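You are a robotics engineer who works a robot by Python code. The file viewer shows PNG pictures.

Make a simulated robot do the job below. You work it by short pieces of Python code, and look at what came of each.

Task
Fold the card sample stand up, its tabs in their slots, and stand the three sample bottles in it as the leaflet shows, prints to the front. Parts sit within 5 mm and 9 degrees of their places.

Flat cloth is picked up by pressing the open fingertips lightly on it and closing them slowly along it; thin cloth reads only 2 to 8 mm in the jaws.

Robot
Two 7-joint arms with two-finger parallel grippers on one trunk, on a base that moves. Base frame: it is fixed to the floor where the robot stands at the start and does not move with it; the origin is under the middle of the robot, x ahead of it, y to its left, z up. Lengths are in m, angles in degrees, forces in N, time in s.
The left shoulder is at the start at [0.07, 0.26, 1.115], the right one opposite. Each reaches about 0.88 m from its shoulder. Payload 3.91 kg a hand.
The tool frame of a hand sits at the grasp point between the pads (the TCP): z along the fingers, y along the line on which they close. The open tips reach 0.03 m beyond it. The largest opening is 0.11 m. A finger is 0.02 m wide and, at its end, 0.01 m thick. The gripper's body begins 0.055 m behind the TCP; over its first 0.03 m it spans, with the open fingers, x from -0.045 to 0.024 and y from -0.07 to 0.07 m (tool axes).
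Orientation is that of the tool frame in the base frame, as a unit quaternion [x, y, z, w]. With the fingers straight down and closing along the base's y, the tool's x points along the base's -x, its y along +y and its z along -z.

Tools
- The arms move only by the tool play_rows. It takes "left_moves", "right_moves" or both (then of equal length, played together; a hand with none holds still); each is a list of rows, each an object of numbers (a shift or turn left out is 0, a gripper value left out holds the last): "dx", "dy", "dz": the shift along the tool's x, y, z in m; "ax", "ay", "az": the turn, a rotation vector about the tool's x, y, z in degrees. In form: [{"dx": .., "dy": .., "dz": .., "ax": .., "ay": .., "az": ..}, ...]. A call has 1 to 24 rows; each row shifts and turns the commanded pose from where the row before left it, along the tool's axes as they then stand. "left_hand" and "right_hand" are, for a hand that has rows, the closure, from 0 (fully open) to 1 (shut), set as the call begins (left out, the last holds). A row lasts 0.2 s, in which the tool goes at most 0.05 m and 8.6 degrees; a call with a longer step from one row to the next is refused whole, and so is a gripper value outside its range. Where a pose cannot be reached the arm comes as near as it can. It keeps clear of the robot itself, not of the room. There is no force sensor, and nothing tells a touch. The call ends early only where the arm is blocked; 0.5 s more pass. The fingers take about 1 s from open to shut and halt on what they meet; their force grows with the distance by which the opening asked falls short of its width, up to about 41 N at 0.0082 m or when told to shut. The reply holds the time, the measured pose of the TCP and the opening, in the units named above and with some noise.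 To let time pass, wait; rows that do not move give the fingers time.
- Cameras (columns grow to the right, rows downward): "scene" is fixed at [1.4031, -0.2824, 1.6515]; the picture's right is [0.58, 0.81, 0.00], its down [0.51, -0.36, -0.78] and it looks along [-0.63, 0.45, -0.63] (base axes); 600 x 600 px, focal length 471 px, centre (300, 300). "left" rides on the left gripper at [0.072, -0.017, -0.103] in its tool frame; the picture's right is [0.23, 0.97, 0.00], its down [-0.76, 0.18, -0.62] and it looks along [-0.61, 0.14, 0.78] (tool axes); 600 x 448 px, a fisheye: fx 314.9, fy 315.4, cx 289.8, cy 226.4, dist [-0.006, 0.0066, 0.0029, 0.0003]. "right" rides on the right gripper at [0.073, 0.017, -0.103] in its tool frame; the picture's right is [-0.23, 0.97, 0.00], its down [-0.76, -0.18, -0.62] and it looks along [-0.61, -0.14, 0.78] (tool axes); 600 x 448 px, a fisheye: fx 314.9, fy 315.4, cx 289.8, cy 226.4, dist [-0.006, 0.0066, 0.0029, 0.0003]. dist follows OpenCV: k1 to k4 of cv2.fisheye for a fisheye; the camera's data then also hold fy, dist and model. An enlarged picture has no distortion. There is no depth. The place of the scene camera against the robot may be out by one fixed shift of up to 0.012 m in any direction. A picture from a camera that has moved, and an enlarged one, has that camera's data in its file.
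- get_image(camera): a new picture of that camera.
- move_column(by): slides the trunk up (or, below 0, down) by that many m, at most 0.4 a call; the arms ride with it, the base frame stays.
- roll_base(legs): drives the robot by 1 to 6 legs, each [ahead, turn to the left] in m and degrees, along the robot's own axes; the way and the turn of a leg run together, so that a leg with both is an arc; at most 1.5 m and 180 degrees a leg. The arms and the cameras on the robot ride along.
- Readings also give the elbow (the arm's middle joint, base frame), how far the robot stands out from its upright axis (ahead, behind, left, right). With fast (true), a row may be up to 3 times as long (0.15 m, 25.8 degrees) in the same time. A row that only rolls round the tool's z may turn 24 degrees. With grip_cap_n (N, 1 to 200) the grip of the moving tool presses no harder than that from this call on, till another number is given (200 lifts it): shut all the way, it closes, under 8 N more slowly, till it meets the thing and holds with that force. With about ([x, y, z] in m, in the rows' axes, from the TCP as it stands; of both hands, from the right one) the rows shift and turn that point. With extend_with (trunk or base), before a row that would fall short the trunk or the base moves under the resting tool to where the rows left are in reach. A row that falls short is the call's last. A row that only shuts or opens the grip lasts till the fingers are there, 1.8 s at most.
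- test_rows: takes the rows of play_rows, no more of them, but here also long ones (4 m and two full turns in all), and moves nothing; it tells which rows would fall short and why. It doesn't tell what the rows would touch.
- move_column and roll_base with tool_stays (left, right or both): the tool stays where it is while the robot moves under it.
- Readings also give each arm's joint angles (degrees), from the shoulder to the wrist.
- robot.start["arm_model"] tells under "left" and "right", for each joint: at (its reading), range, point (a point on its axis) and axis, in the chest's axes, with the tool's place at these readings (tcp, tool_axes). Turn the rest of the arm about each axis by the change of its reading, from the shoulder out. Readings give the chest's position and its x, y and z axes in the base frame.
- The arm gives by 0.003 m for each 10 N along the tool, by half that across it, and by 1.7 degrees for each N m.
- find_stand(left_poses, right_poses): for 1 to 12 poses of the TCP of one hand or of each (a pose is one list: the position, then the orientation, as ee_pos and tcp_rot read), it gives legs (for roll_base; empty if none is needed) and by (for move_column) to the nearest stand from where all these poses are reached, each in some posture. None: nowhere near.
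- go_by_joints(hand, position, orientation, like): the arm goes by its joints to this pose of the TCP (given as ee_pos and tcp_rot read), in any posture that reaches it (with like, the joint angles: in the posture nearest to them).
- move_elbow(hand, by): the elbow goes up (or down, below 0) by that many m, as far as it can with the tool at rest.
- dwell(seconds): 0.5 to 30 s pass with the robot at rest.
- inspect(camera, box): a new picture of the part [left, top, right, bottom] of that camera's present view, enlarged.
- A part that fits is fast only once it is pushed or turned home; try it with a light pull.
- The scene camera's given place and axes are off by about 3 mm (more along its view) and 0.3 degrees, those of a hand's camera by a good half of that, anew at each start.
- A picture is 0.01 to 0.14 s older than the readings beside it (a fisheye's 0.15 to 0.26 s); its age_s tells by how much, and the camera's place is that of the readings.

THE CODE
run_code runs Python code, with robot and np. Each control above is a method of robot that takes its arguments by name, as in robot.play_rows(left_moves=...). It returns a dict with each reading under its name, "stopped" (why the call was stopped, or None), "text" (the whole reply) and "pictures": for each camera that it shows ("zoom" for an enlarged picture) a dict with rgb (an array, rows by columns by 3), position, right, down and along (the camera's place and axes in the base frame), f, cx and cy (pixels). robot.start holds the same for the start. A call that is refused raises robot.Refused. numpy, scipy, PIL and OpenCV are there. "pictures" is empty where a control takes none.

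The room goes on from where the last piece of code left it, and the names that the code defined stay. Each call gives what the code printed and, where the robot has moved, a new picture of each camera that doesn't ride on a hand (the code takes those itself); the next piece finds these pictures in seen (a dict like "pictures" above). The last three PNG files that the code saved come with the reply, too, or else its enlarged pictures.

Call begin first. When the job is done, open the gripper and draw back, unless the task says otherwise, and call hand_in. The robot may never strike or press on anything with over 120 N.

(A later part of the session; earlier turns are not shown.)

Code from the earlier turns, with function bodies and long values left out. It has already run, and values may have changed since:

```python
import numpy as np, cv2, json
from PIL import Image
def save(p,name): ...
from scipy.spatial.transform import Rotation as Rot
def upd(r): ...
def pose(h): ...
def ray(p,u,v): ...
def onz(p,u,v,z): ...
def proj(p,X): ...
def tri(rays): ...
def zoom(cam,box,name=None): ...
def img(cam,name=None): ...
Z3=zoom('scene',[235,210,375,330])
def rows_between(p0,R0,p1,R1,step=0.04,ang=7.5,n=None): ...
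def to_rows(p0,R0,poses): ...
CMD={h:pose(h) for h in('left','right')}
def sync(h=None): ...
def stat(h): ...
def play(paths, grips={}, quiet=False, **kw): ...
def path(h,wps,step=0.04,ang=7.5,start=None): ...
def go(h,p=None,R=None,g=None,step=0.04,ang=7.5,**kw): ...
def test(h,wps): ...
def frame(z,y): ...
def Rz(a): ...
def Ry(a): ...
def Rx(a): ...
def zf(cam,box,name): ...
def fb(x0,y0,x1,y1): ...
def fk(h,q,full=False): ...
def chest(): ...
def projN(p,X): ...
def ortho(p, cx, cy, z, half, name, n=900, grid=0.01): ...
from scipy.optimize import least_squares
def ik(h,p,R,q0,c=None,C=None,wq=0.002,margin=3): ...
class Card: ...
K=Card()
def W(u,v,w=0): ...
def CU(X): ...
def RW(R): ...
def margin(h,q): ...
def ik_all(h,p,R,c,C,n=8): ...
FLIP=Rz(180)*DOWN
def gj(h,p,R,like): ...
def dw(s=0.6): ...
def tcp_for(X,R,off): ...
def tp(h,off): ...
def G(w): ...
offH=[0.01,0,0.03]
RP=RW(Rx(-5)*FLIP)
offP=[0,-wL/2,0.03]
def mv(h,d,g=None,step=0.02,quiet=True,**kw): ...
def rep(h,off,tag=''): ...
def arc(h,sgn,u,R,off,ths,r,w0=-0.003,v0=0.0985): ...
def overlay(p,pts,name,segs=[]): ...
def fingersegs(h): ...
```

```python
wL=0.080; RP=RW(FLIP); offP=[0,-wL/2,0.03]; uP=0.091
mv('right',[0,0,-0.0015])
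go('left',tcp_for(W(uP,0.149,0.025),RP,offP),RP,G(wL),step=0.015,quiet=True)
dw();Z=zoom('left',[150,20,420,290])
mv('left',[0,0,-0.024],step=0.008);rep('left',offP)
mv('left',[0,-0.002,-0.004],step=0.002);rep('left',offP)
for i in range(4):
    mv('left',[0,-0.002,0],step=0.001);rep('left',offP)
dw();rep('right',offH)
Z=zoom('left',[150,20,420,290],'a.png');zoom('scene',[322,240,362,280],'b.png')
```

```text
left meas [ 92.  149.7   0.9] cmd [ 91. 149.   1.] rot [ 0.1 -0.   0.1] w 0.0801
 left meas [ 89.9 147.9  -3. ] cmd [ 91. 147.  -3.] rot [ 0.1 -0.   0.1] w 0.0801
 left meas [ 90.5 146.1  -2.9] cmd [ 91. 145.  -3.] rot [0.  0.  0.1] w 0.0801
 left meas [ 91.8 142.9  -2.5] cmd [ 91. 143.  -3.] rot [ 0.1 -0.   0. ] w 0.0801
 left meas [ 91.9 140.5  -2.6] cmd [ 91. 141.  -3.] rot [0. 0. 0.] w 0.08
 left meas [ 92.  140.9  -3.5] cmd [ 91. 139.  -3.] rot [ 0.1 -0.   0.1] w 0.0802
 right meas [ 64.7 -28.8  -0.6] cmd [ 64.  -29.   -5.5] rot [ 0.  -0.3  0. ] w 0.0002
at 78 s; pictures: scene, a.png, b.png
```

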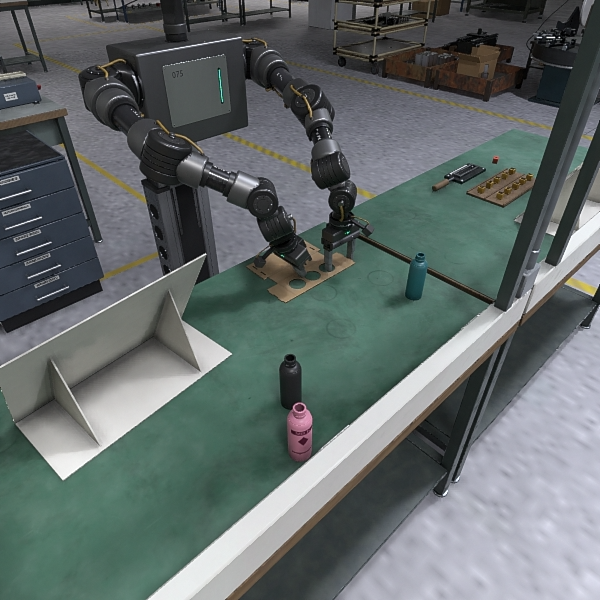

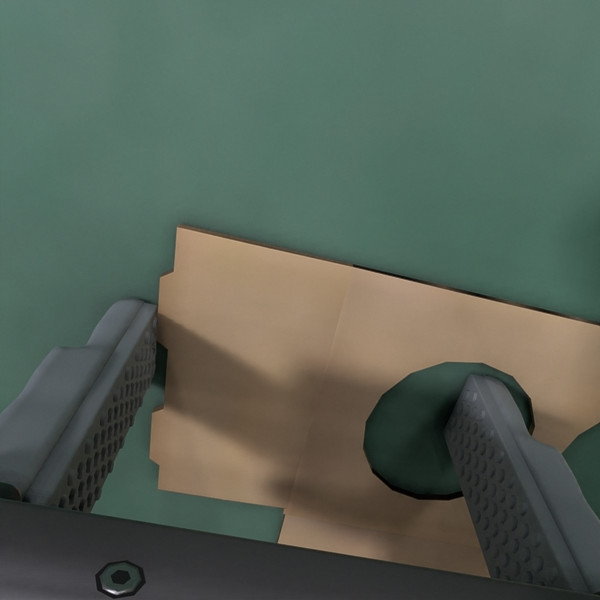

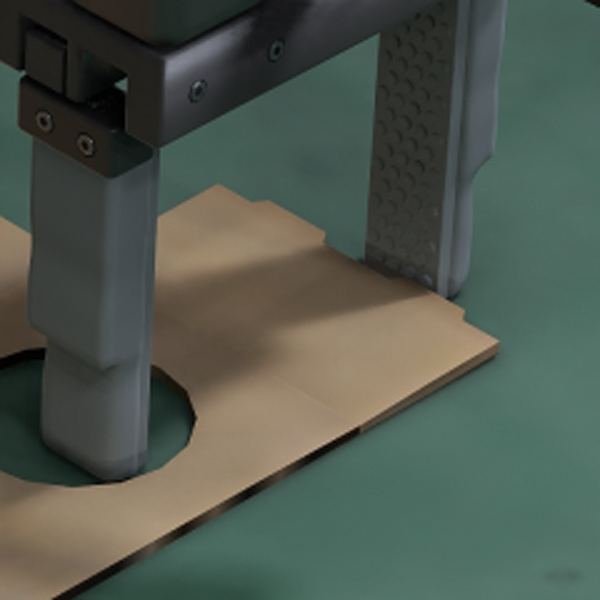

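```python
def mosaic(ps,name,cols=3,size=400):
    ims=[cv2.resize(p['rgb'] if isinstance(p,dict) else p,(size,size),interpolation=cv2.INTER_AREA) for p in ps]
    while len(ims)%cols: ims.append(np.zeros_like(ims[0]))
    Image.fromarray(np.vstack([np.hstack(ims[i:i+cols]) for i in range(0,len(ims),cols)])).save(name)
mv('left',[0,-0.0025,-0.001],step=0.001);rep('left',offP)
ps=[];last=0
for th in [12,22,30,38,46,55]:
    play({'left':arc('left',1,uP,RP,offP,np.linspace(last,th,4)[1:],0.0385,w0=-0.0035,v0=0.098)},quiet=True);rep('left',offP,th);last=th
    ps.append(zoom('scene',[320,235,365,280]))
mosaic(ps,'a.png')
```

```text
left meas [ 92.1 140.6  -3.3] cmd [ 91.  136.5  -4. ] rot [ 0.2 -0.   0.1] w 0.0803
12 left meas [ 92.5 138.3   3.7] cmd [ 91.  135.7   4.5] rot [ 0.6 -0.3  0.1] w 0.0807
22 left meas [ 91.7 136.7  11.6] cmd [ 91.  133.7  10.9] rot [ 0.6 -0.   0.3] w 0.0807
30 left meas [ 91.6 134.2  19.2] cmd [ 91.  131.3  15.8] rot [ 0.6 -0.3  0.1] w 0.0807
38 left meas [ 91.2 132.5  22.8] cmd [ 91.  128.3  20.2] rot [ 0.8 -0.3  0.1] w 0.0807
46 left meas [ 92.2 129.2  25.7] cmd [ 91.  124.7  24.2] rot [ 0.8 -0.3  0.3] w 0.0807
55 left meas [ 92.5 122.1  28.9] cmd [ 91.  120.1  28. ] rot [ 0.6 -0.   0.3] w 0.0804
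at 84 s; pictures: scene, a.png
```

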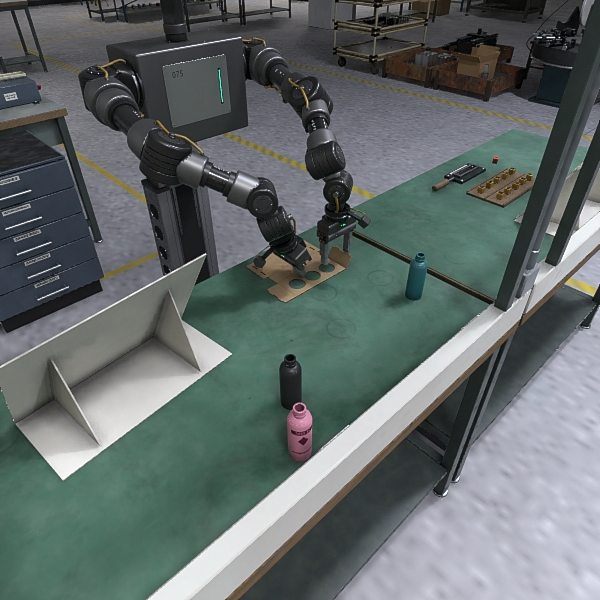

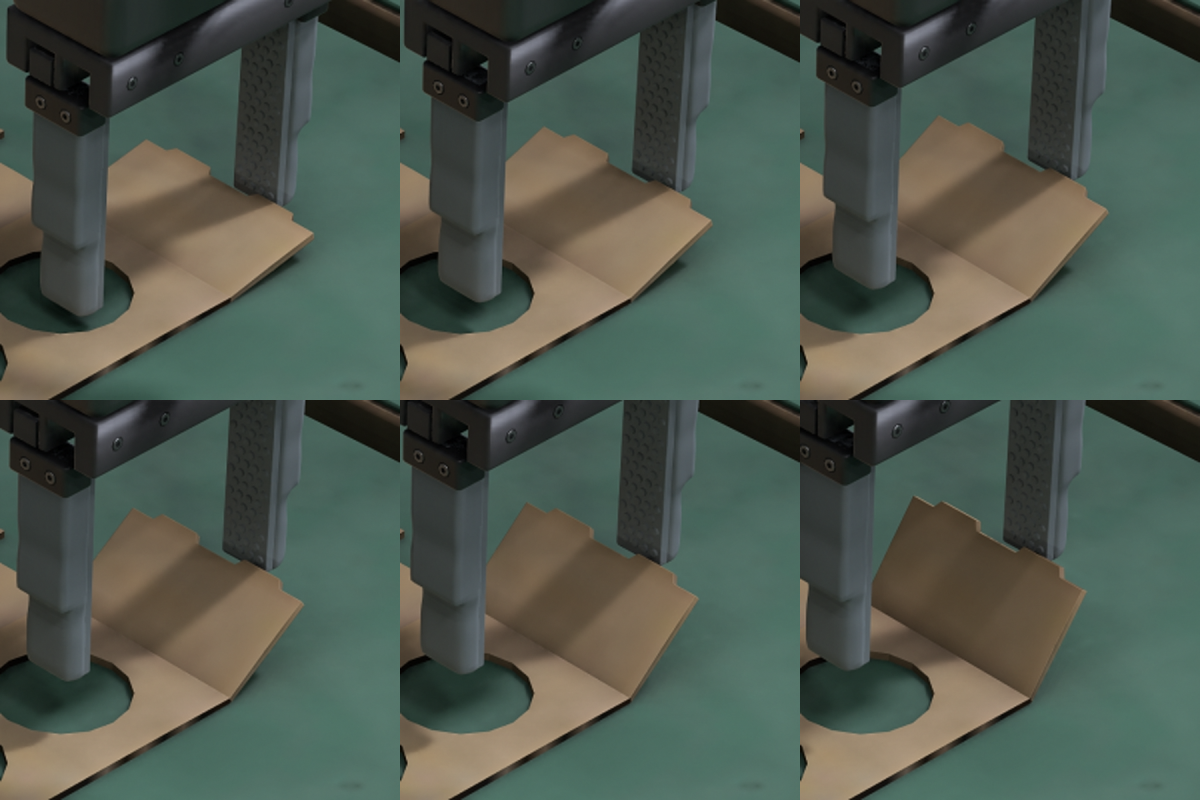

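```python
def tipto(h,uvw,R,off,step=0.004,g=None):
    return go(h,tcp_for(W(*uvw),R,off),R,g,step=step,quiet=True)
tipto('left',(uP,0.100,0.027),RP,offP,0.003);dw();rep('left',offP)
Za=zoom('left',[100,20,420,340],'a.png')
tipto('left',(uP,0.130,0.027),RP,offP,0.004);dw();rep('left',offP)
Zb=zoom('left',[100,20,420,340],'b.png');zoom('scene',[315,232,365,282],'c.png')
```

```text
left meas [ 91.3 101.1  26.9] cmd [ 91. 100.  27.] rot [ 0.2 -0.   0.1] w 0.08
 left meas [ 90.7 130.6  28.4] cmd [ 91. 130.  27.] rot [ 0.1 -0.   0.1] w 0.08
at 89 s; pictures: scene, a.png, b.png, c.png
```

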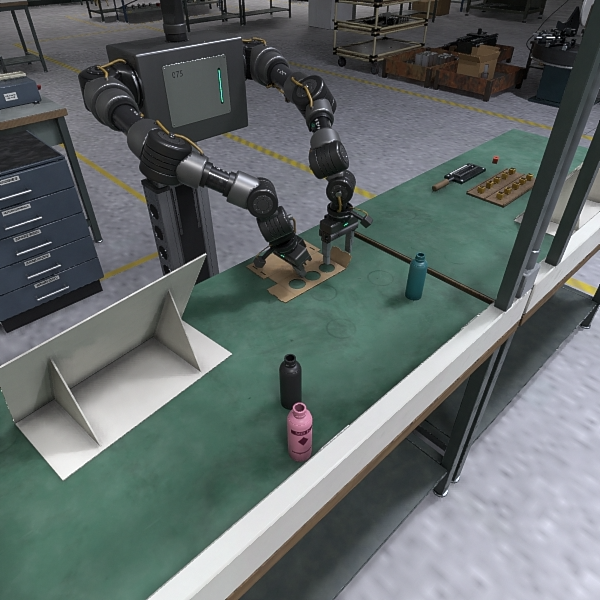

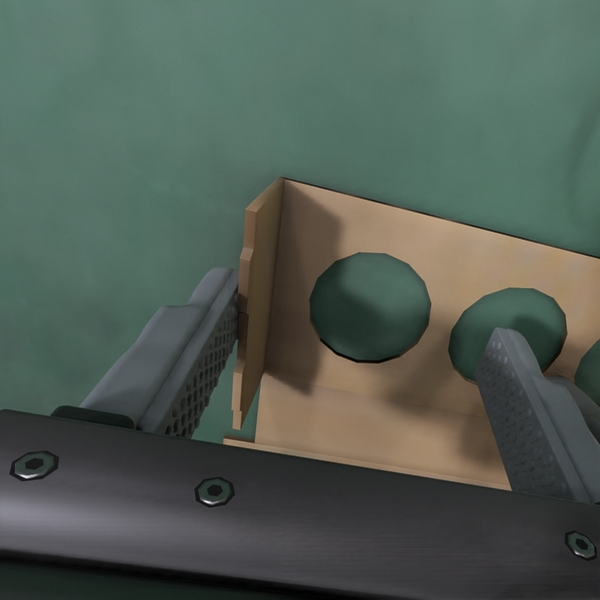

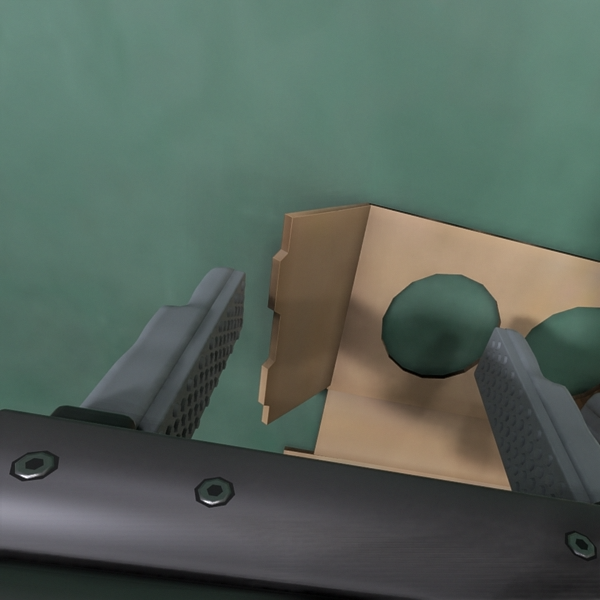

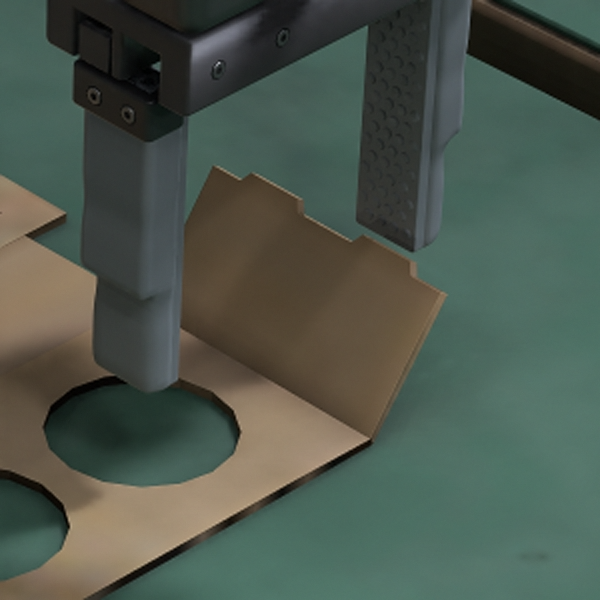

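```python
def onu(p,px,py,u):
    o,d=ray(p,px,py);o=CU(o);d=Rz(-K.psi).apply(d);return o+d*(u-o[0])/d[0]
def onw(p,px,py,w=0):
    o,d=ray(p,px,py);o=CU(o);d=Rz(-K.psi).apply(d);return o+d*(w-o[2])/d[2]
def onv(p,px,py,v):
    o,d=ray(p,px,py);o=CU(o);d=Rz(-K.psi).apply(d);return o+d*(v-o[1])/d[1]
def wing_angle(p,root,corner,sgn,L=0.039):
    # root: inner crease end on top face, corner: inner-face far corner of the wing
    a=onw(p,*root);best=None
    for t in np.arange(0,170,0.1):
        X=W(*(a+np.array([0,sgn*L*np.cos(np.radians(t)),L*np.sin(np.radians(t))])))
        e=np.linalg.norm(proj(p,X)-np.array(corner))
        if best is None or e<best[0]: best=(e,t)
    return a*1000,best
print(wing_angle(Za,(285,180),(257,210),1),wing_angle(Zb,(371,206),(293,218),1))
print(onu(Za,257,210,.123)*1000,onu(Zb,293,218,.123)*1000)
```

```text
(array([123.4349,  97.6302,   0.    ]), (np.float64(1.6347293258287572), np.float64(87.60000000000001))) (array([122.3291,  97.1161,   0.    ]), (np.float64(0.7471705302149982), np.float64(54.6)))
[123.      99.6517  36.1843] [123.     119.4836  34.6534]
at 89 s; pictures: none, as the robot has not moved
```

```python
wL=0.044;offP=[0,-wL/2,0.03]
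tipto('left',(0.085,0.135,0.027),RP,offP,0.004,G(wL));dw()
tipto('left',(0.085,0.086,0.026),RP,offP,0.004);dw();rep('left',offP)
Za=zoom('left',[140,20,400,280],'a.png')
tipto('left',(0.085,0.122,0.027),RP,offP,0.004);dw();rep('left',offP)
Zb=zoom('left',[140,20,400,280],'b.png');zoom('scene',[315,232,365,282],'c.png')
```

```text
left meas [84.4 85.  25.6] cmd [85. 86. 26.] rot [ 0.2 -0.1  0.1] w 0.0444
 left meas [ 85.5 121.4  27.4] cmd [ 85. 122.  27.] rot [ 0.1 -0.1  0.1] w 0.044
at 98 s; pictures: scene, a.png, b.png, c.png
```

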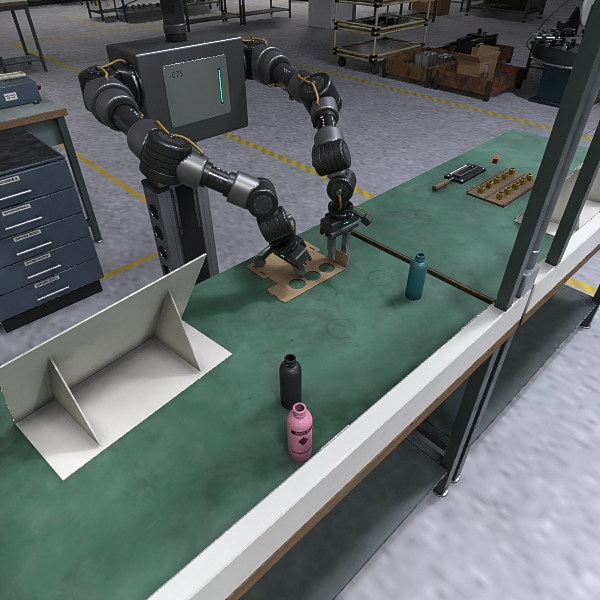

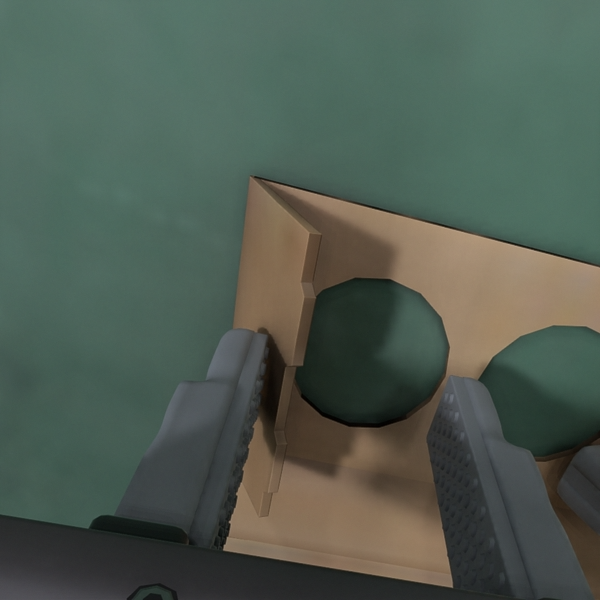

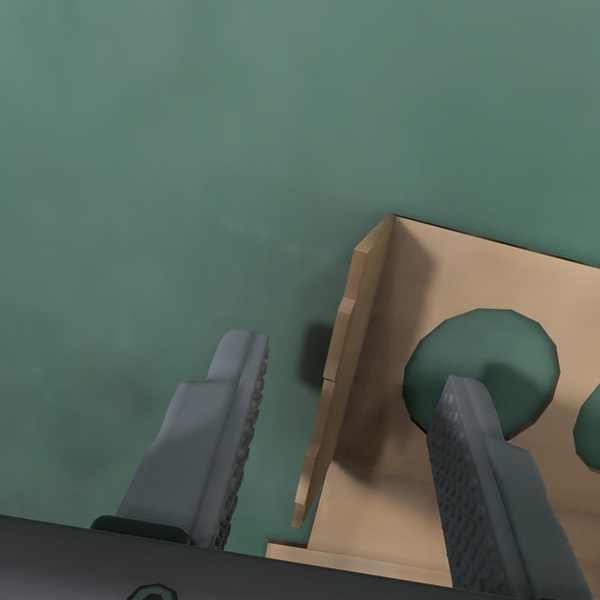

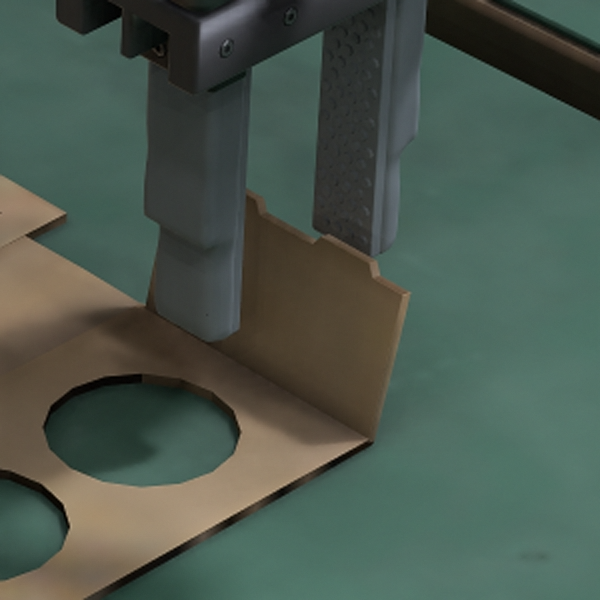

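```python
print(wing_angle(Za,(258,178),(321,235),1),wing_angle(Zb,(397,216),(366,251),1))
T=0.003
D=dict(BW=0.113,BD=0.085,HW=0.0985,UB=0.042,UT=0.123,WL=0.0405,TL=0.003)
def hinge(X,c,ax,a): return c+Rot.from_rotvec(np.array(ax,float)*np.radians(a)).apply(X-c)
def card_polys(ab=0,at=0,al=0,ar=0):
    d=D;P={}
    def slab(xy): 
        xy=np.array(xy,float);return np.stack([np.c_[xy,np.zeros(len(xy))],np.c_[xy,-T*np.ones(len(xy))]])
    def tb(X): return hinge(X.reshape(-1,3),np.array([0,0,-T/2]),[0,-1,0],ab).reshape(X.shape)
    def tt(X): return tb(hinge(X.reshape(-1,3),np.array([d['UB'],0,-T/2]),[0,-1,0],at).reshape(X.shape))
    P['base']=slab([(0,d['BW']),(-d['BD'],d['BW']),(-d['BD'],-d['BW']),(0,-d['BW'])])
    for s,n in((1,'l'),(-1,'r')):
        for i,(a,b) in enumerate([(-.0732,-.0511),(-.0346,-.0124)]):
            P['slot%s%d'%(n,i)]=slab([(a,s*.0958),(a,s*.1005),(b,s*.1005),(b,s*.0958)])[:1]
    P['back']=tb(slab([(0,d['HW']),(d['UB'],d['HW']),(d['UB'],-d['HW']),(0,-d['HW'])]))
    P['top']=tt(slab([(d['UB'],d['HW']),(d['UT'],d['HW']),(d['UT'],-d['HW']),(d['UB'],-d['HW'])]))
    for i in(-1,0,1):
        a=np.linspace(0,2*np.pi,24,endpoint=False)
        P['hole%d'%i]=tt(slab(np.c_[.0825+.024*np.cos(a),i*.058+.024*np.sin(a)]))
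    e=d['HW']+d['WL'];f=e+d['TL']
    for s,n,a in((1,'l',al),(-1,'r',ar)):
        xy=[(.044,d['HW']),(.044,e),(.0538,e),(.0559,f),(.072,f),(.0743,e),(.0924,e),(.0944,f),(.1109,f),(.113,e),(d['UT'],e),(d['UT'],d['HW'])]
        X=slab([(u,s*v) for u,v in xy])
        P['wing'+n]=tt(hinge(X.reshape(-1,3),np.array([0,s*d['HW'],-T/2]),[s,0,0],a).reshape(X.shape))
    return P
def draw_card(p,name,*ang,sc=1.5,shift=(0,0,0),only=None):
    im=cv2.resize(p['rgb'],None,fx=sc,fy=sc,interpolation=cv2.INTER_CUBIC)
    for k,X in card_polys(*ang).items():
        if only and not any(k.startswith(o) for o in only): continue
        for j,poly in enumerate(X):
            Wd=K.O+Rz(K.psi).apply(poly+np.array(shift));u,v=projN(p,Wd)
            pts=((np.c_[u,v]+.5)*sc-.5)*16
            cv2.polylines(im,[pts.astype(np.int32)],True,(0,255,255) if j==0 else (255,80,255),1,cv2.LINE_AA,4)
    Image.fromarray(im).save(name)
draw_card(Za,'a.png',0,0,115,0);draw_card(Zb,'b.png',0,0,78,0)
```

```text
(array([124.454 ,  96.5198,   0.    ]), (np.float64(2.059364654764643), np.float64(117.10000000000001))) (array([123.8078,  97.2393,   0.    ]), (np.float64(0.5537327263163092), np.float64(76.7)))
at 98 s; pictures: a.png, b.png
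```

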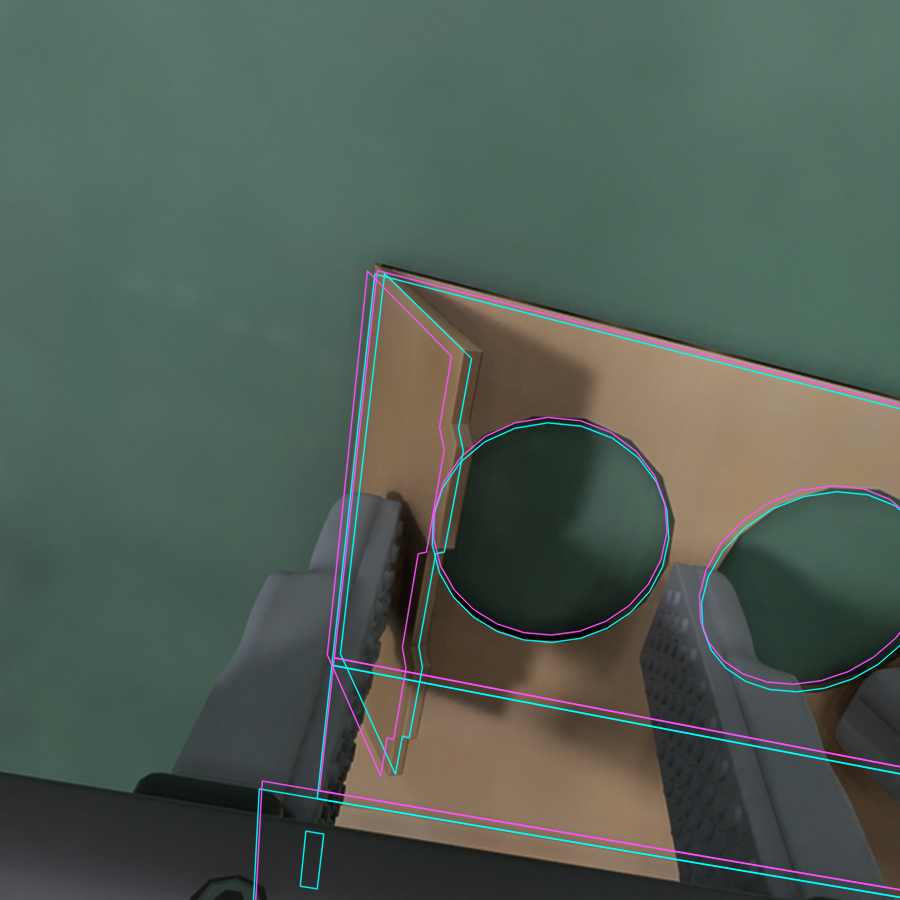

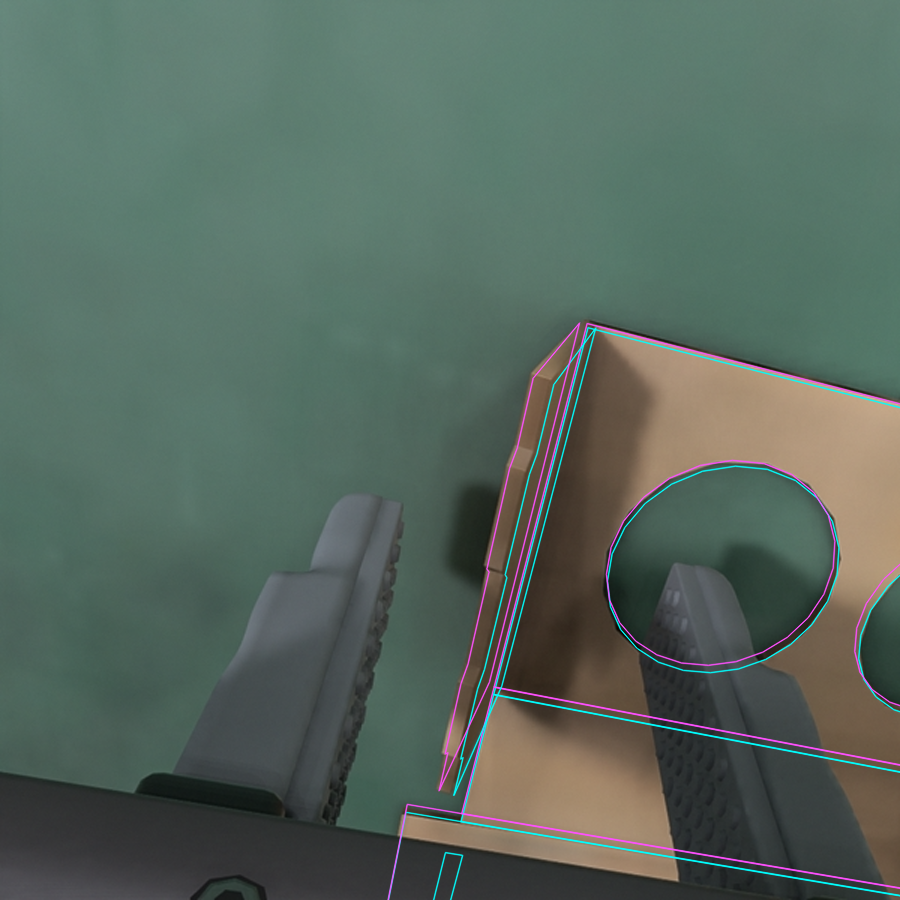

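```python
wL=0.032;offP=[0,-wL/2,0.03]
def overbend(h,sgn,th,R,off,u=0.085,r=0.033,vh=0.0982,hold=0.6,pic=None):
    a_end=th-1.2
    pts=[(u,sgn*(vh+r*np.cos(np.radians(a))),-0.0015+r*np.sin(np.radians(a))) for a in np.r_[np.arange(70,a_end-8,8),a_end-6,a_end-3,a_end-1,a_end]]
    ps=[(tcp_for(W(*q),R,off),R) for q in pts]
    play({h:ps},quiet=True);dw(hold);rep(h,off,'push')
    q=CU(tp(h,off));v=sgn*q[1]-vh;w=q[2]+.0015;print('angle by finger',round(np.degrees(np.arctan2(w,v)+np.arcsin(.0015/np.hypot(v,w)))-1.4,1))
    za=zoom(h,pic) if pic else None
    play({h:ps[::-1][2:]+[(tcp_for(W(u,sgn*0.114,0.028),R,off),R)]},quiet=True);dw()
    return za
tipto('left',(0.085,0.116,0.028),RP,offP,0.004,G(wL));dw()
Za=overbend('left',1,130,RP,offP,pic=[160,40,380,260]);save(Za,'a.png')
Zb=zoom('left',[200,60,360,220],'b.png')
```

```text
push left meas [83.7 77.7 24.5] cmd [85.  77.5 24.2] rot [ 0.2 -0.1  0.1] w 0.032
angle by finger 129.5
at 105 s; pictures: scene, a.png, b.png
```

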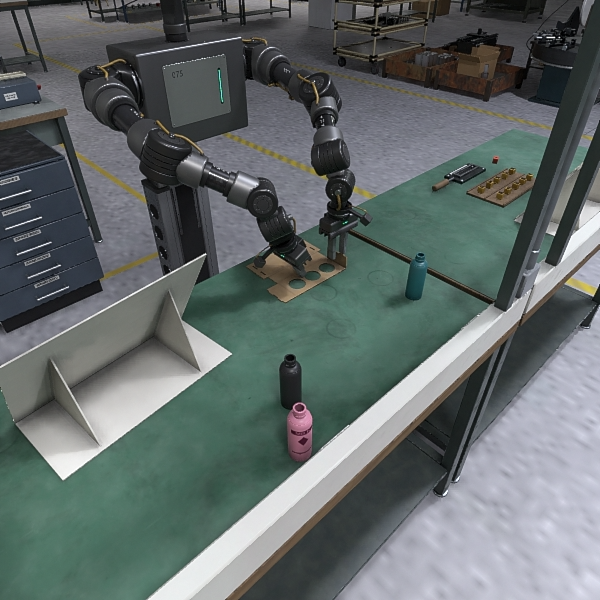

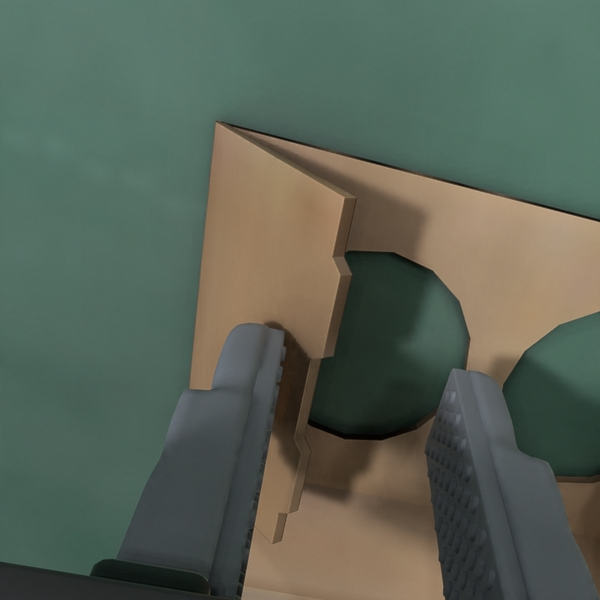

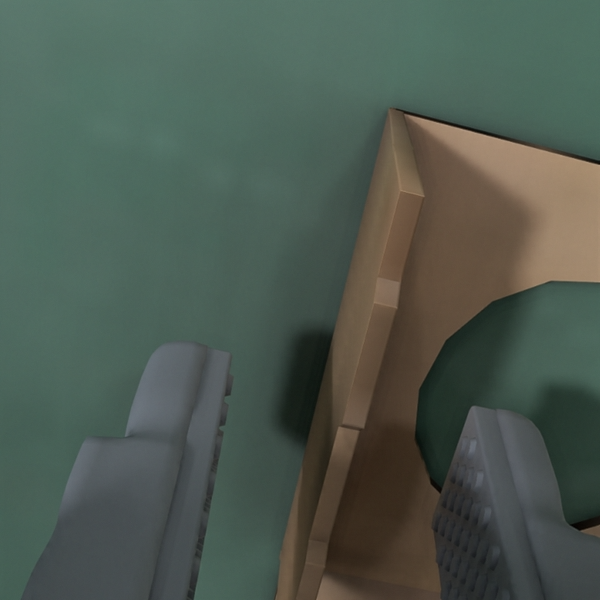

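```python
print(wing_angle(Za,(226,125),(356,198),1),wing_angle(Zb,(403,112),(424,196),1))
Zc=zoom('left',[285,78,335,128],'a.png')
Zd=zoom('scene',[325,238,360,273],'b.png')
```

```text
(array([123.4486,  97.1042,   0.    ]), (np.float64(1.809584326946011), np.float64(133.4))) (array([122.6585,  96.5747,   0.    ]), (np.float64(2.936305512421136), np.float64(91.0)))
at 105 s; pictures: a.png, b.png
```

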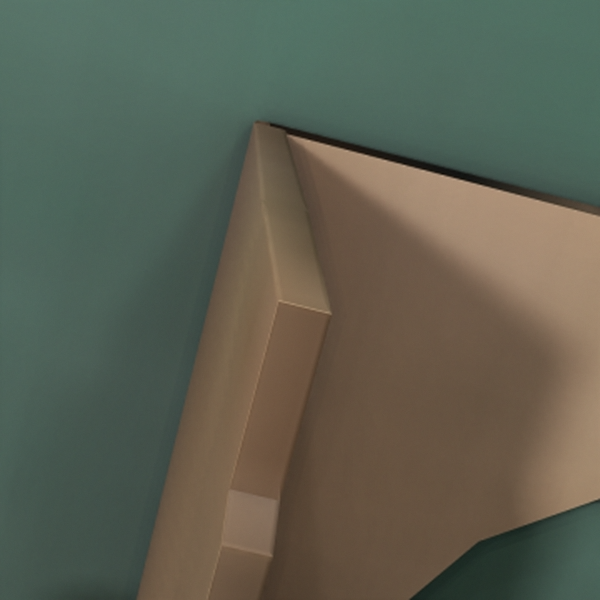

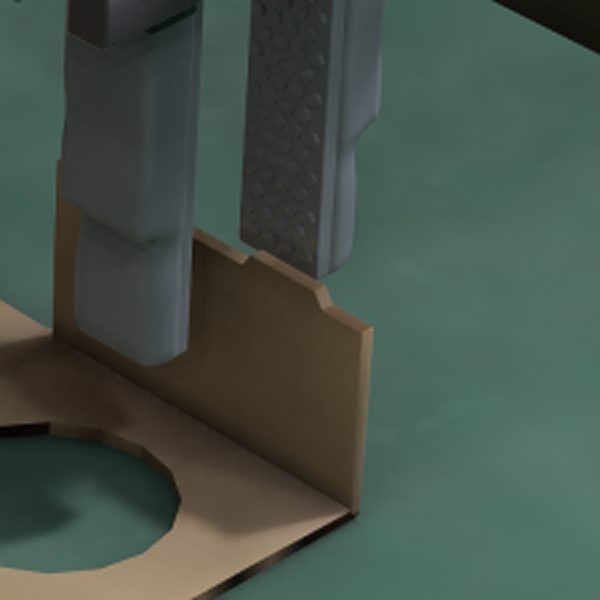

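```python
print(wing_angle(Zc,(287,134),(331,315),1))
a=onw(Zc,287,134);print(a*1000,[ (onu(Zc,*q,a[0])*1000).round(2) for q in [(331,315),(280,301),(255,122)]])
# scene camera shift: compare known card points
Zs=zoom('scene',[235,210,375,330],'a.png')
def zshift(p,s):
    q=dict(p);q['position']=np.array(p['position'])+s;return q
pts=[((50,284),(-.085,-.113)),((291,167),(-.085,.113)),((127,333),(0,-.113)),((219,436),(.123,-.139)),((139,381),(.044,-.139))]
def f(s): return np.concatenate([proj(zshift(Z3,s),W(u,v+.001,0))-np.array(px) for px,(u,v) in pts+[((518,269),(.123,.139))]])
s=least_squares(f,np.zeros(3));print(s.x,s.fun.round(1));SS=s.x
Zd2=zshift(Zd,SS)
a=onw(Zd2,352,511);print(a*1000,onu(Zd2,362,331,a[0])*1000,wing_angle(Zd2,(352,511),(362,331),1))
```

```text
(array([122.4862,  96.3361,   0.    ]), (np.float64(4.83885822028416), np.float64(90.7)))
[122.4862  96.3361   0.    ] [array([122.49,  95.95,  39.87]), array([122.49,  98.71,  39.62]), array([122.49,  98.5 ,  -1.11])]
[ 0.0225 -0.0162  0.0015] [ 1.2 -2.8  0.5  0.1  0.5  1.8 -1.7  0.8 -0.5 -0.9  0.2  1. ]
[123.27    95.5807   0.    ] [123.27    94.6659  40.2079] (array([123.27  ,  95.5807,   0.    ]), (np.float64(4.858432623648958), np.float64(90.2)))
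at 105 s; pictures: a.png
```

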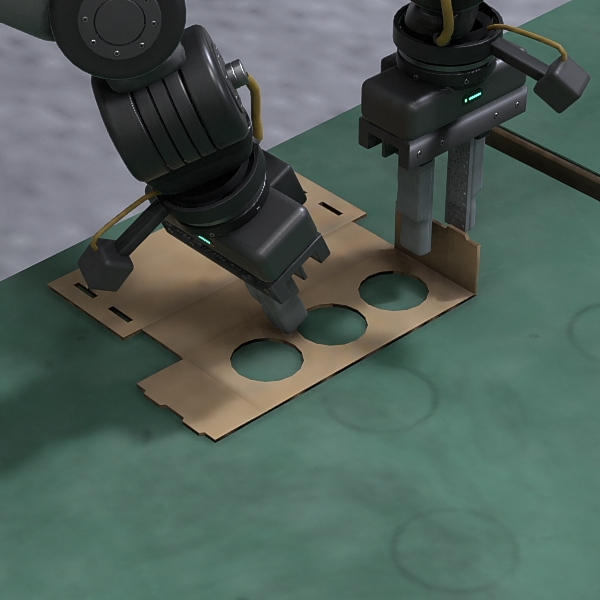

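```python
play({'left':path('left',[(CMD['left'][0]+[0,0,0.06],None)],0.015),'right':path('right',[(CMD['right'][0]+[0,0,0.06],None)],0.015)},quiet=True)
RHl=RW(Rx(-25)*Rz(90)*FLIP)
wR=0.080;offQ=[0,wR/2,0.03]
pH=tcp_for(W(0.064,0.029,0.06),RHl,offH);pP=tcp_for(W(0.091,-0.149,0.06),RP,offQ)
print(test('left',[(pH,RHl)]));print(test('right',[(pP,RP)]))
go('right',pP,RP,G(wR),quiet=True)
go('left',pH+[0,0,0.01],RHl,1,quiet=True)
play({'left':path('left',[(pH-[0,0,0.045],None)],0.012),'right':path('right',[(pP-[0,0,0.04],None)],0.012)})
dw()
Z=zoom('right',[170,0,440,270],'a.png');draw_card(Z,'b.png',0,0,90.5,0)
```

```text
every row is in reach
every row is in reach
left p [0.5228 0.4064 0.8996] err mm [ 0.2637 -0.2912  0.1846] rot err [-0.  -0.1  0.1] w 0.0 j [74.0, 5.7, -88.5, 51.6, -62.8, 6.2, 42.4] t 115.0
right p [0.5651 0.2707 0.9033] err mm [-0.0538  1.732   0.3   ] rot err [-0.2 -0.1 -0.1] w 0.0802 j [88.7, 0.7, -127.0, 51.6, -58.8, 20.7, -31.4] t 115.0
at 116 s; pictures: scene, a.png, b.png
```

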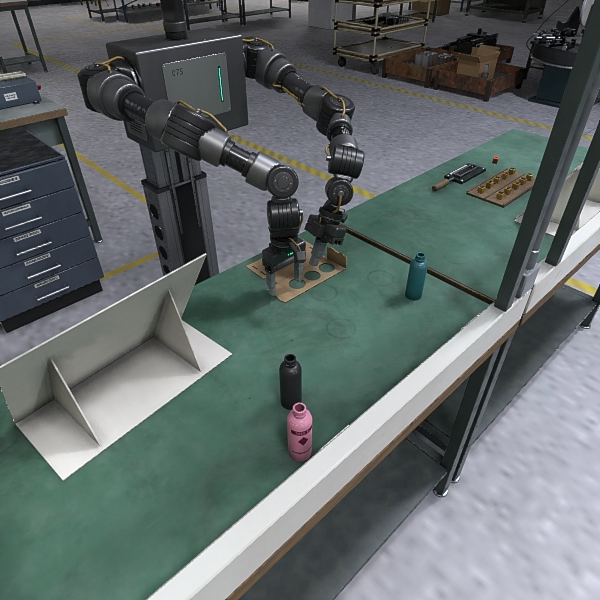

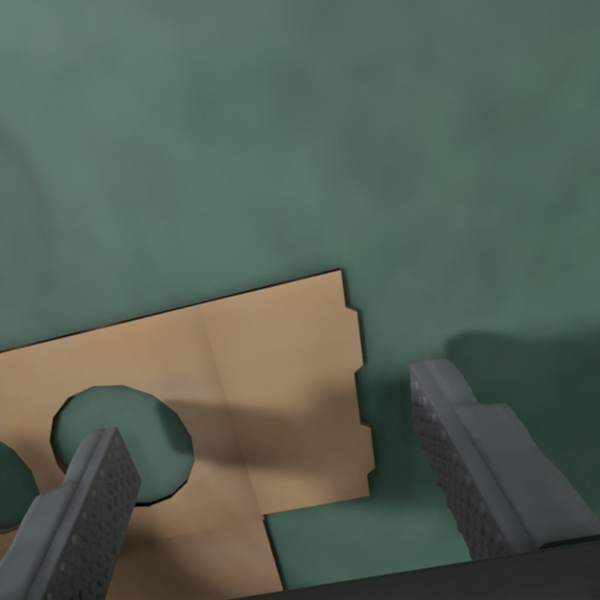

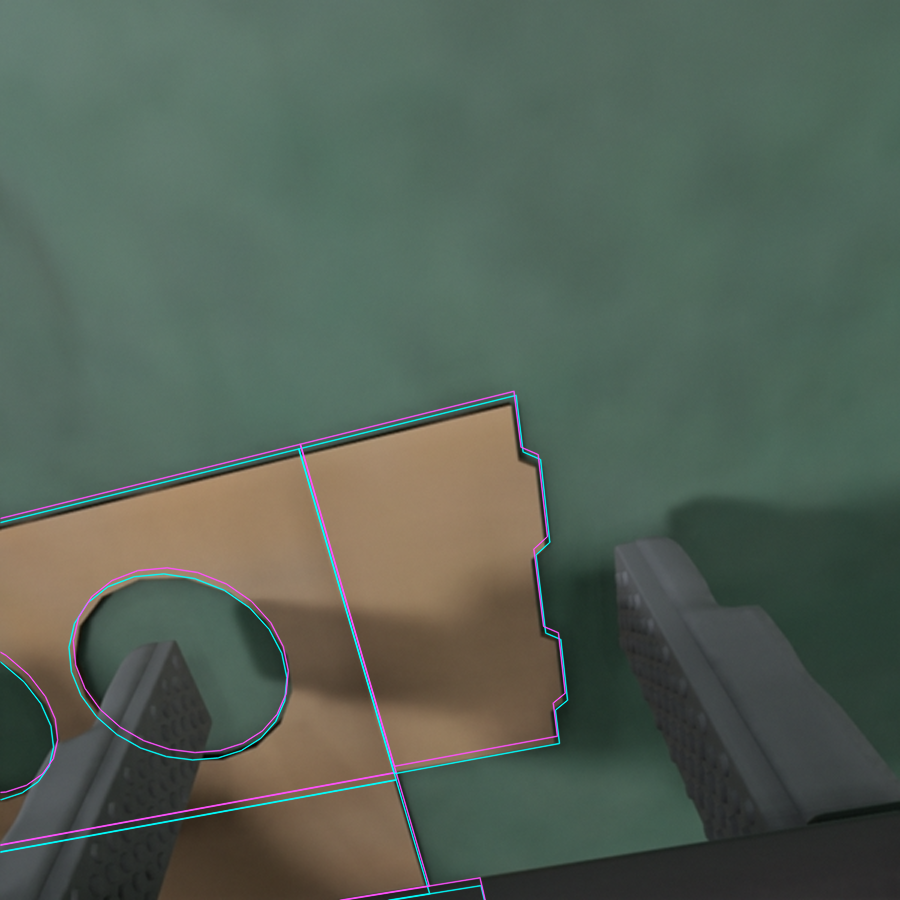

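```python
tipto('left',(0.064,0.029,0.001),RHl,offH,0.004);rep('left',offH)
tipto('left',(0.064,0.029,-0.0055),RHl,offH,0.002);rep('left',offH)
uQ=0.0895
tipto('right',(uQ,-0.149,0.001),RP,offQ,0.005);rep('right',offQ)
tipto('right',(uQ,-0.147,-0.003),RP,offQ,0.002);rep('right',offQ)
for v in [0.145,0.143,0.141,0.139]:
    tipto('right',(uQ,-v,-0.003),RP,offQ,0.001);rep('right',offQ)
tipto('right',(uQ,-0.1365,-0.004),RP,offQ,0.001);rep('right',offQ)
dw();rep('left',offH)
Z=zoom('right',[250,60,450,260],'a.png');zoom('scene',[255,265,305,315],'b.png')
```

```text
left meas [64.1 27.3 -0. ] cmd [64. 29.  1.] rot [-0.  -0.1  0.1] w 0.0
 left meas [65.2 27.2 -0.3] cmd [64.  29.  -5.5] rot [-0.3 -0.3  0.1] w 0.0
 right meas [  88.8 -148.9    1.6] cmd [  89.5 -149.     1. ] rot [-0.2 -0.2 -0.1] w 0.0802
 right meas [  89.6 -147.2   -3.2] cmd [  89.5 -147.    -3. ] rot [-0.2 -0.1 -0.1] w 0.0802
 right meas [  90.1 -145.1   -2.7] cmd [  89.5 -145.    -3. ] rot [-0.1 -0.2 -0.1] w 0.0802
 right meas [  89.6 -143.7   -2.8] cmd [  89.5 -143.    -3. ] rot [-0.1 -0.1 -0.1] w 0.0802
 right meas [  88.1 -142.5   -2. ] cmd [  89.5 -141.    -3. ] rot [-0.1 -0.1 -0.1] w 0.0801
 right meas [  89.  -139.2   -2.4] cmd [  89.5 -139.    -3. ] rot [-0.1 -0.1 -0.1] w 0.0804
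 right meas [  89.1 -139.    -2.1] cmd [  89.5 -136.5   -4. ] rot [-0.2  0.   0. ] w 0.0804
 left meas [65.2 27.3 -0.3] cmd [64.  29.  -5.5] rot [-0.3 -0.3  0.1] w 0.0
at 125 s; pictures: scene, a.png, b.png
```

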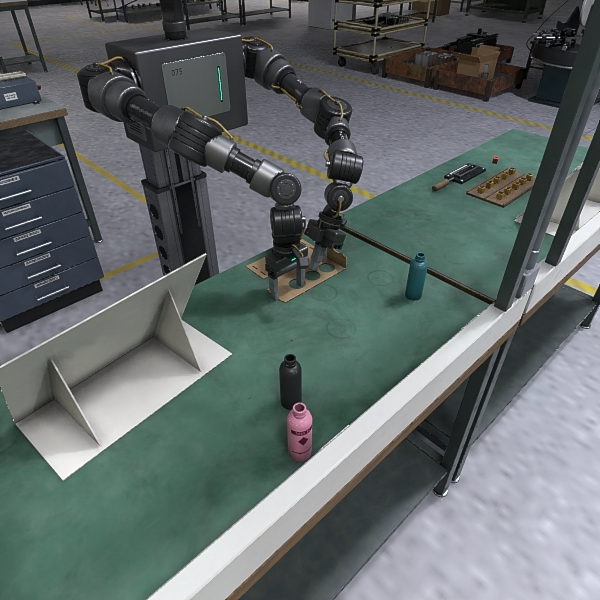

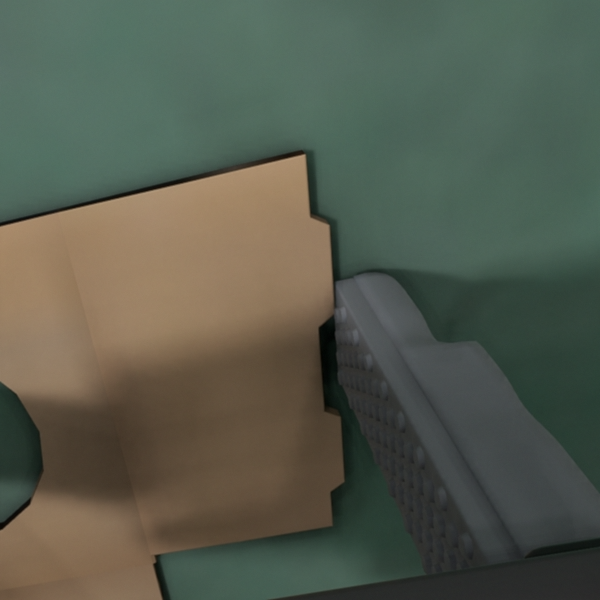

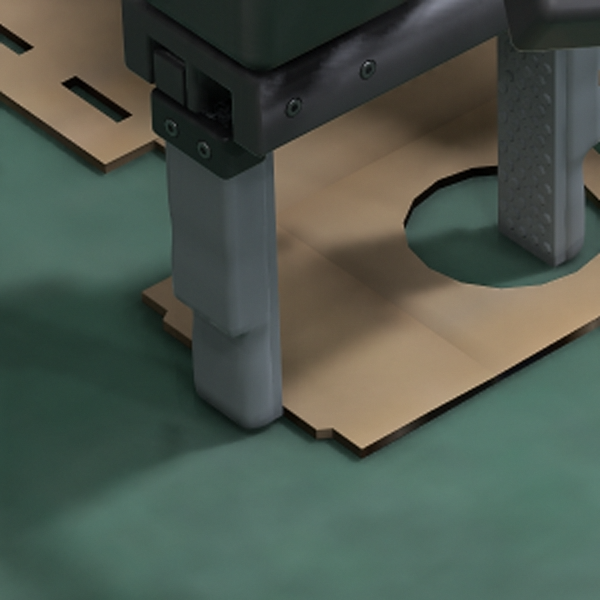

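```python
tipto('right',(uQ+.001,-0.144,-0.003),RP,offQ,0.002);rep('right',offQ)
tipto('right',(uQ+.001,-0.144,-0.0048),RP,offQ,0.001);rep('right',offQ)
tipto('right',(uQ+.001,-0.1355,-0.0045),RP,offQ,0.0012);rep('right',offQ)
ps=[];last=0
for th in [12,22,30,38,46,55]:
    play({'right':arc('right',-1,uQ+.001,RP,offQ,np.linspace(last,th,4)[1:],0.0385,w0=-0.0038,v0=0.097)},quiet=True);rep('right',offQ,th);last=th
    ps.append(zoom('scene',[258,265,308,315]))
mosaic(ps,'a.png')
```

```text
right meas [  89.5 -143.7   -1.7] cmd [  90.5 -144.    -3. ] rot [-0.2 -0.2  0. ] w 0.08
 right meas [  89.5 -143.6   -2.2] cmd [  90.5 -144.    -4.8] rot [-0.  -0.1  0. ] w 0.08
 right meas [  91.4 -139.5   -2.6] cmd [  90.5 -135.5   -4.5] rot [-0.1  0.   0.1] w 0.0804
12 right meas [  90.3 -135.7    3.6] cmd [  90.5 -134.7    4.2] rot [-0.2 -0.2 -0.1] w 0.081
22 right meas [  90.4 -135.2   10.3] cmd [  90.5 -132.7   10.6] rot [-0.4 -0.2 -0.1] w 0.081
30 right meas [  90.6 -133.8   15.8] cmd [  90.5 -130.3   15.4] rot [-0.6 -0.2 -0.1] w 0.081
38 right meas [  90.6 -124.5   18.7] cmd [  90.5 -127.3   19.9] rot [-0.2 -0.1  0.1] w 0.0803
46 right meas [  89.7 -123.9   24.4] cmd [  90.5 -123.7   23.9] rot [-0.1 -0.1  0.1] w 0.0803
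55 right meas [  88.1 -118.1   28.9] cmd [  90.5 -119.1   27.7] rot [-0.1 -0.1  0.1] w 0.0803
at 134 s; pictures: scene, a.png
```

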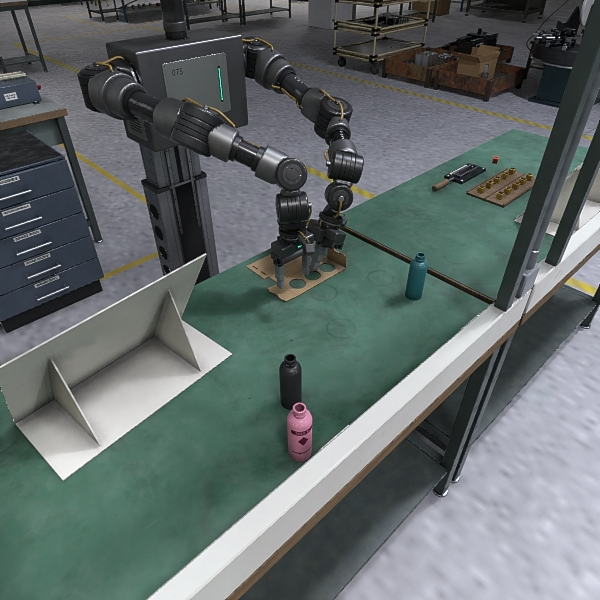

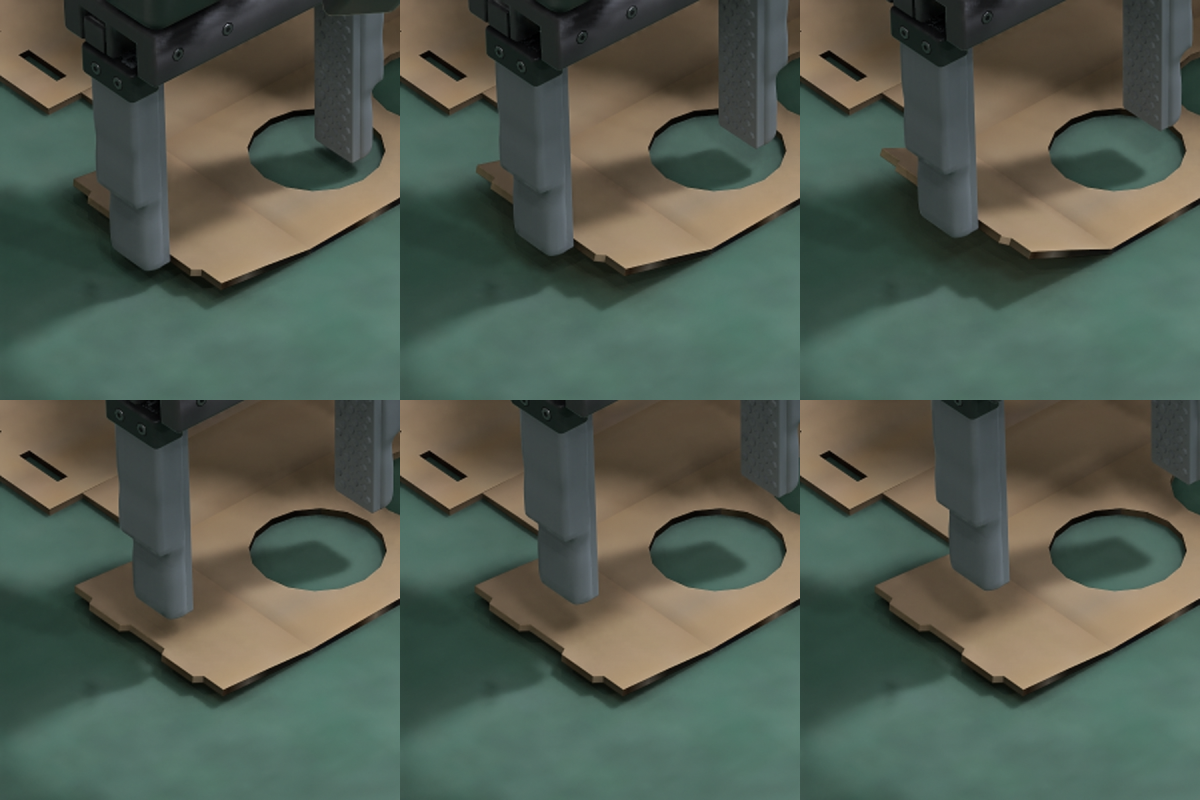

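```python
tipto('right',(uQ+.001,-0.148,0.025),RP,offQ,0.008)
tipto('right',(uQ+.001,-0.148,-0.002),RP,offQ,0.005);rep('right',offQ)
tipto('right',(uQ+.001,-0.1365,-0.0025),RP,offQ,0.002);rep('right',offQ)
ps=[zoom('scene',[258,265,308,315])];last=9
for th in [20,30,40,50,62]:
    play({'right':arc('right',-1,uQ+.001,RP,offQ,np.linspace(last,th,4)[1:],0.0395,w0=-0.009,v0=0.097)},quiet=True);rep('right',offQ,th);last=th
    ps.append(zoom('scene',[258,265,308,315]))
mosaic(ps,'a.png')
```

```text
right meas [  89.9 -147.7   -2.8] cmd [  90.5 -148.    -2. ] rot [-0.1 -0.1  0.1] w 0.0803
 right meas [  90.1 -136.6   -2.4] cmd [  90.5 -136.5   -2.5] rot [-0.1 -0.1  0. ] w 0.0804
20 right meas [  89.4 -135.8    6.1] cmd [  90.5 -134.1    4.5] rot [-0.3 -0.1 -0.1] w 0.0806
30 right meas [  90.3 -134.3   11.1] cmd [  90.5 -131.2   10.8] rot [-0.6 -0.3 -0.1] w 0.0807
40 right meas [  89.3 -131.6   18. ] cmd [  90.5 -127.3   16.4] rot [-0.7 -0.2 -0.2] w 0.0808
50 right meas [  90.9 -126.8   23.5] cmd [  90.5 -122.4   21.3] rot [-0.9 -0.3 -0.1] w 0.0807
62 right meas [  88.5 -116.9   26.7] cmd [  90.5 -115.5   25.9] rot [-0.5 -0.2 -0.1] w 0.0804
at 143 s; pictures: scene, a.png
```

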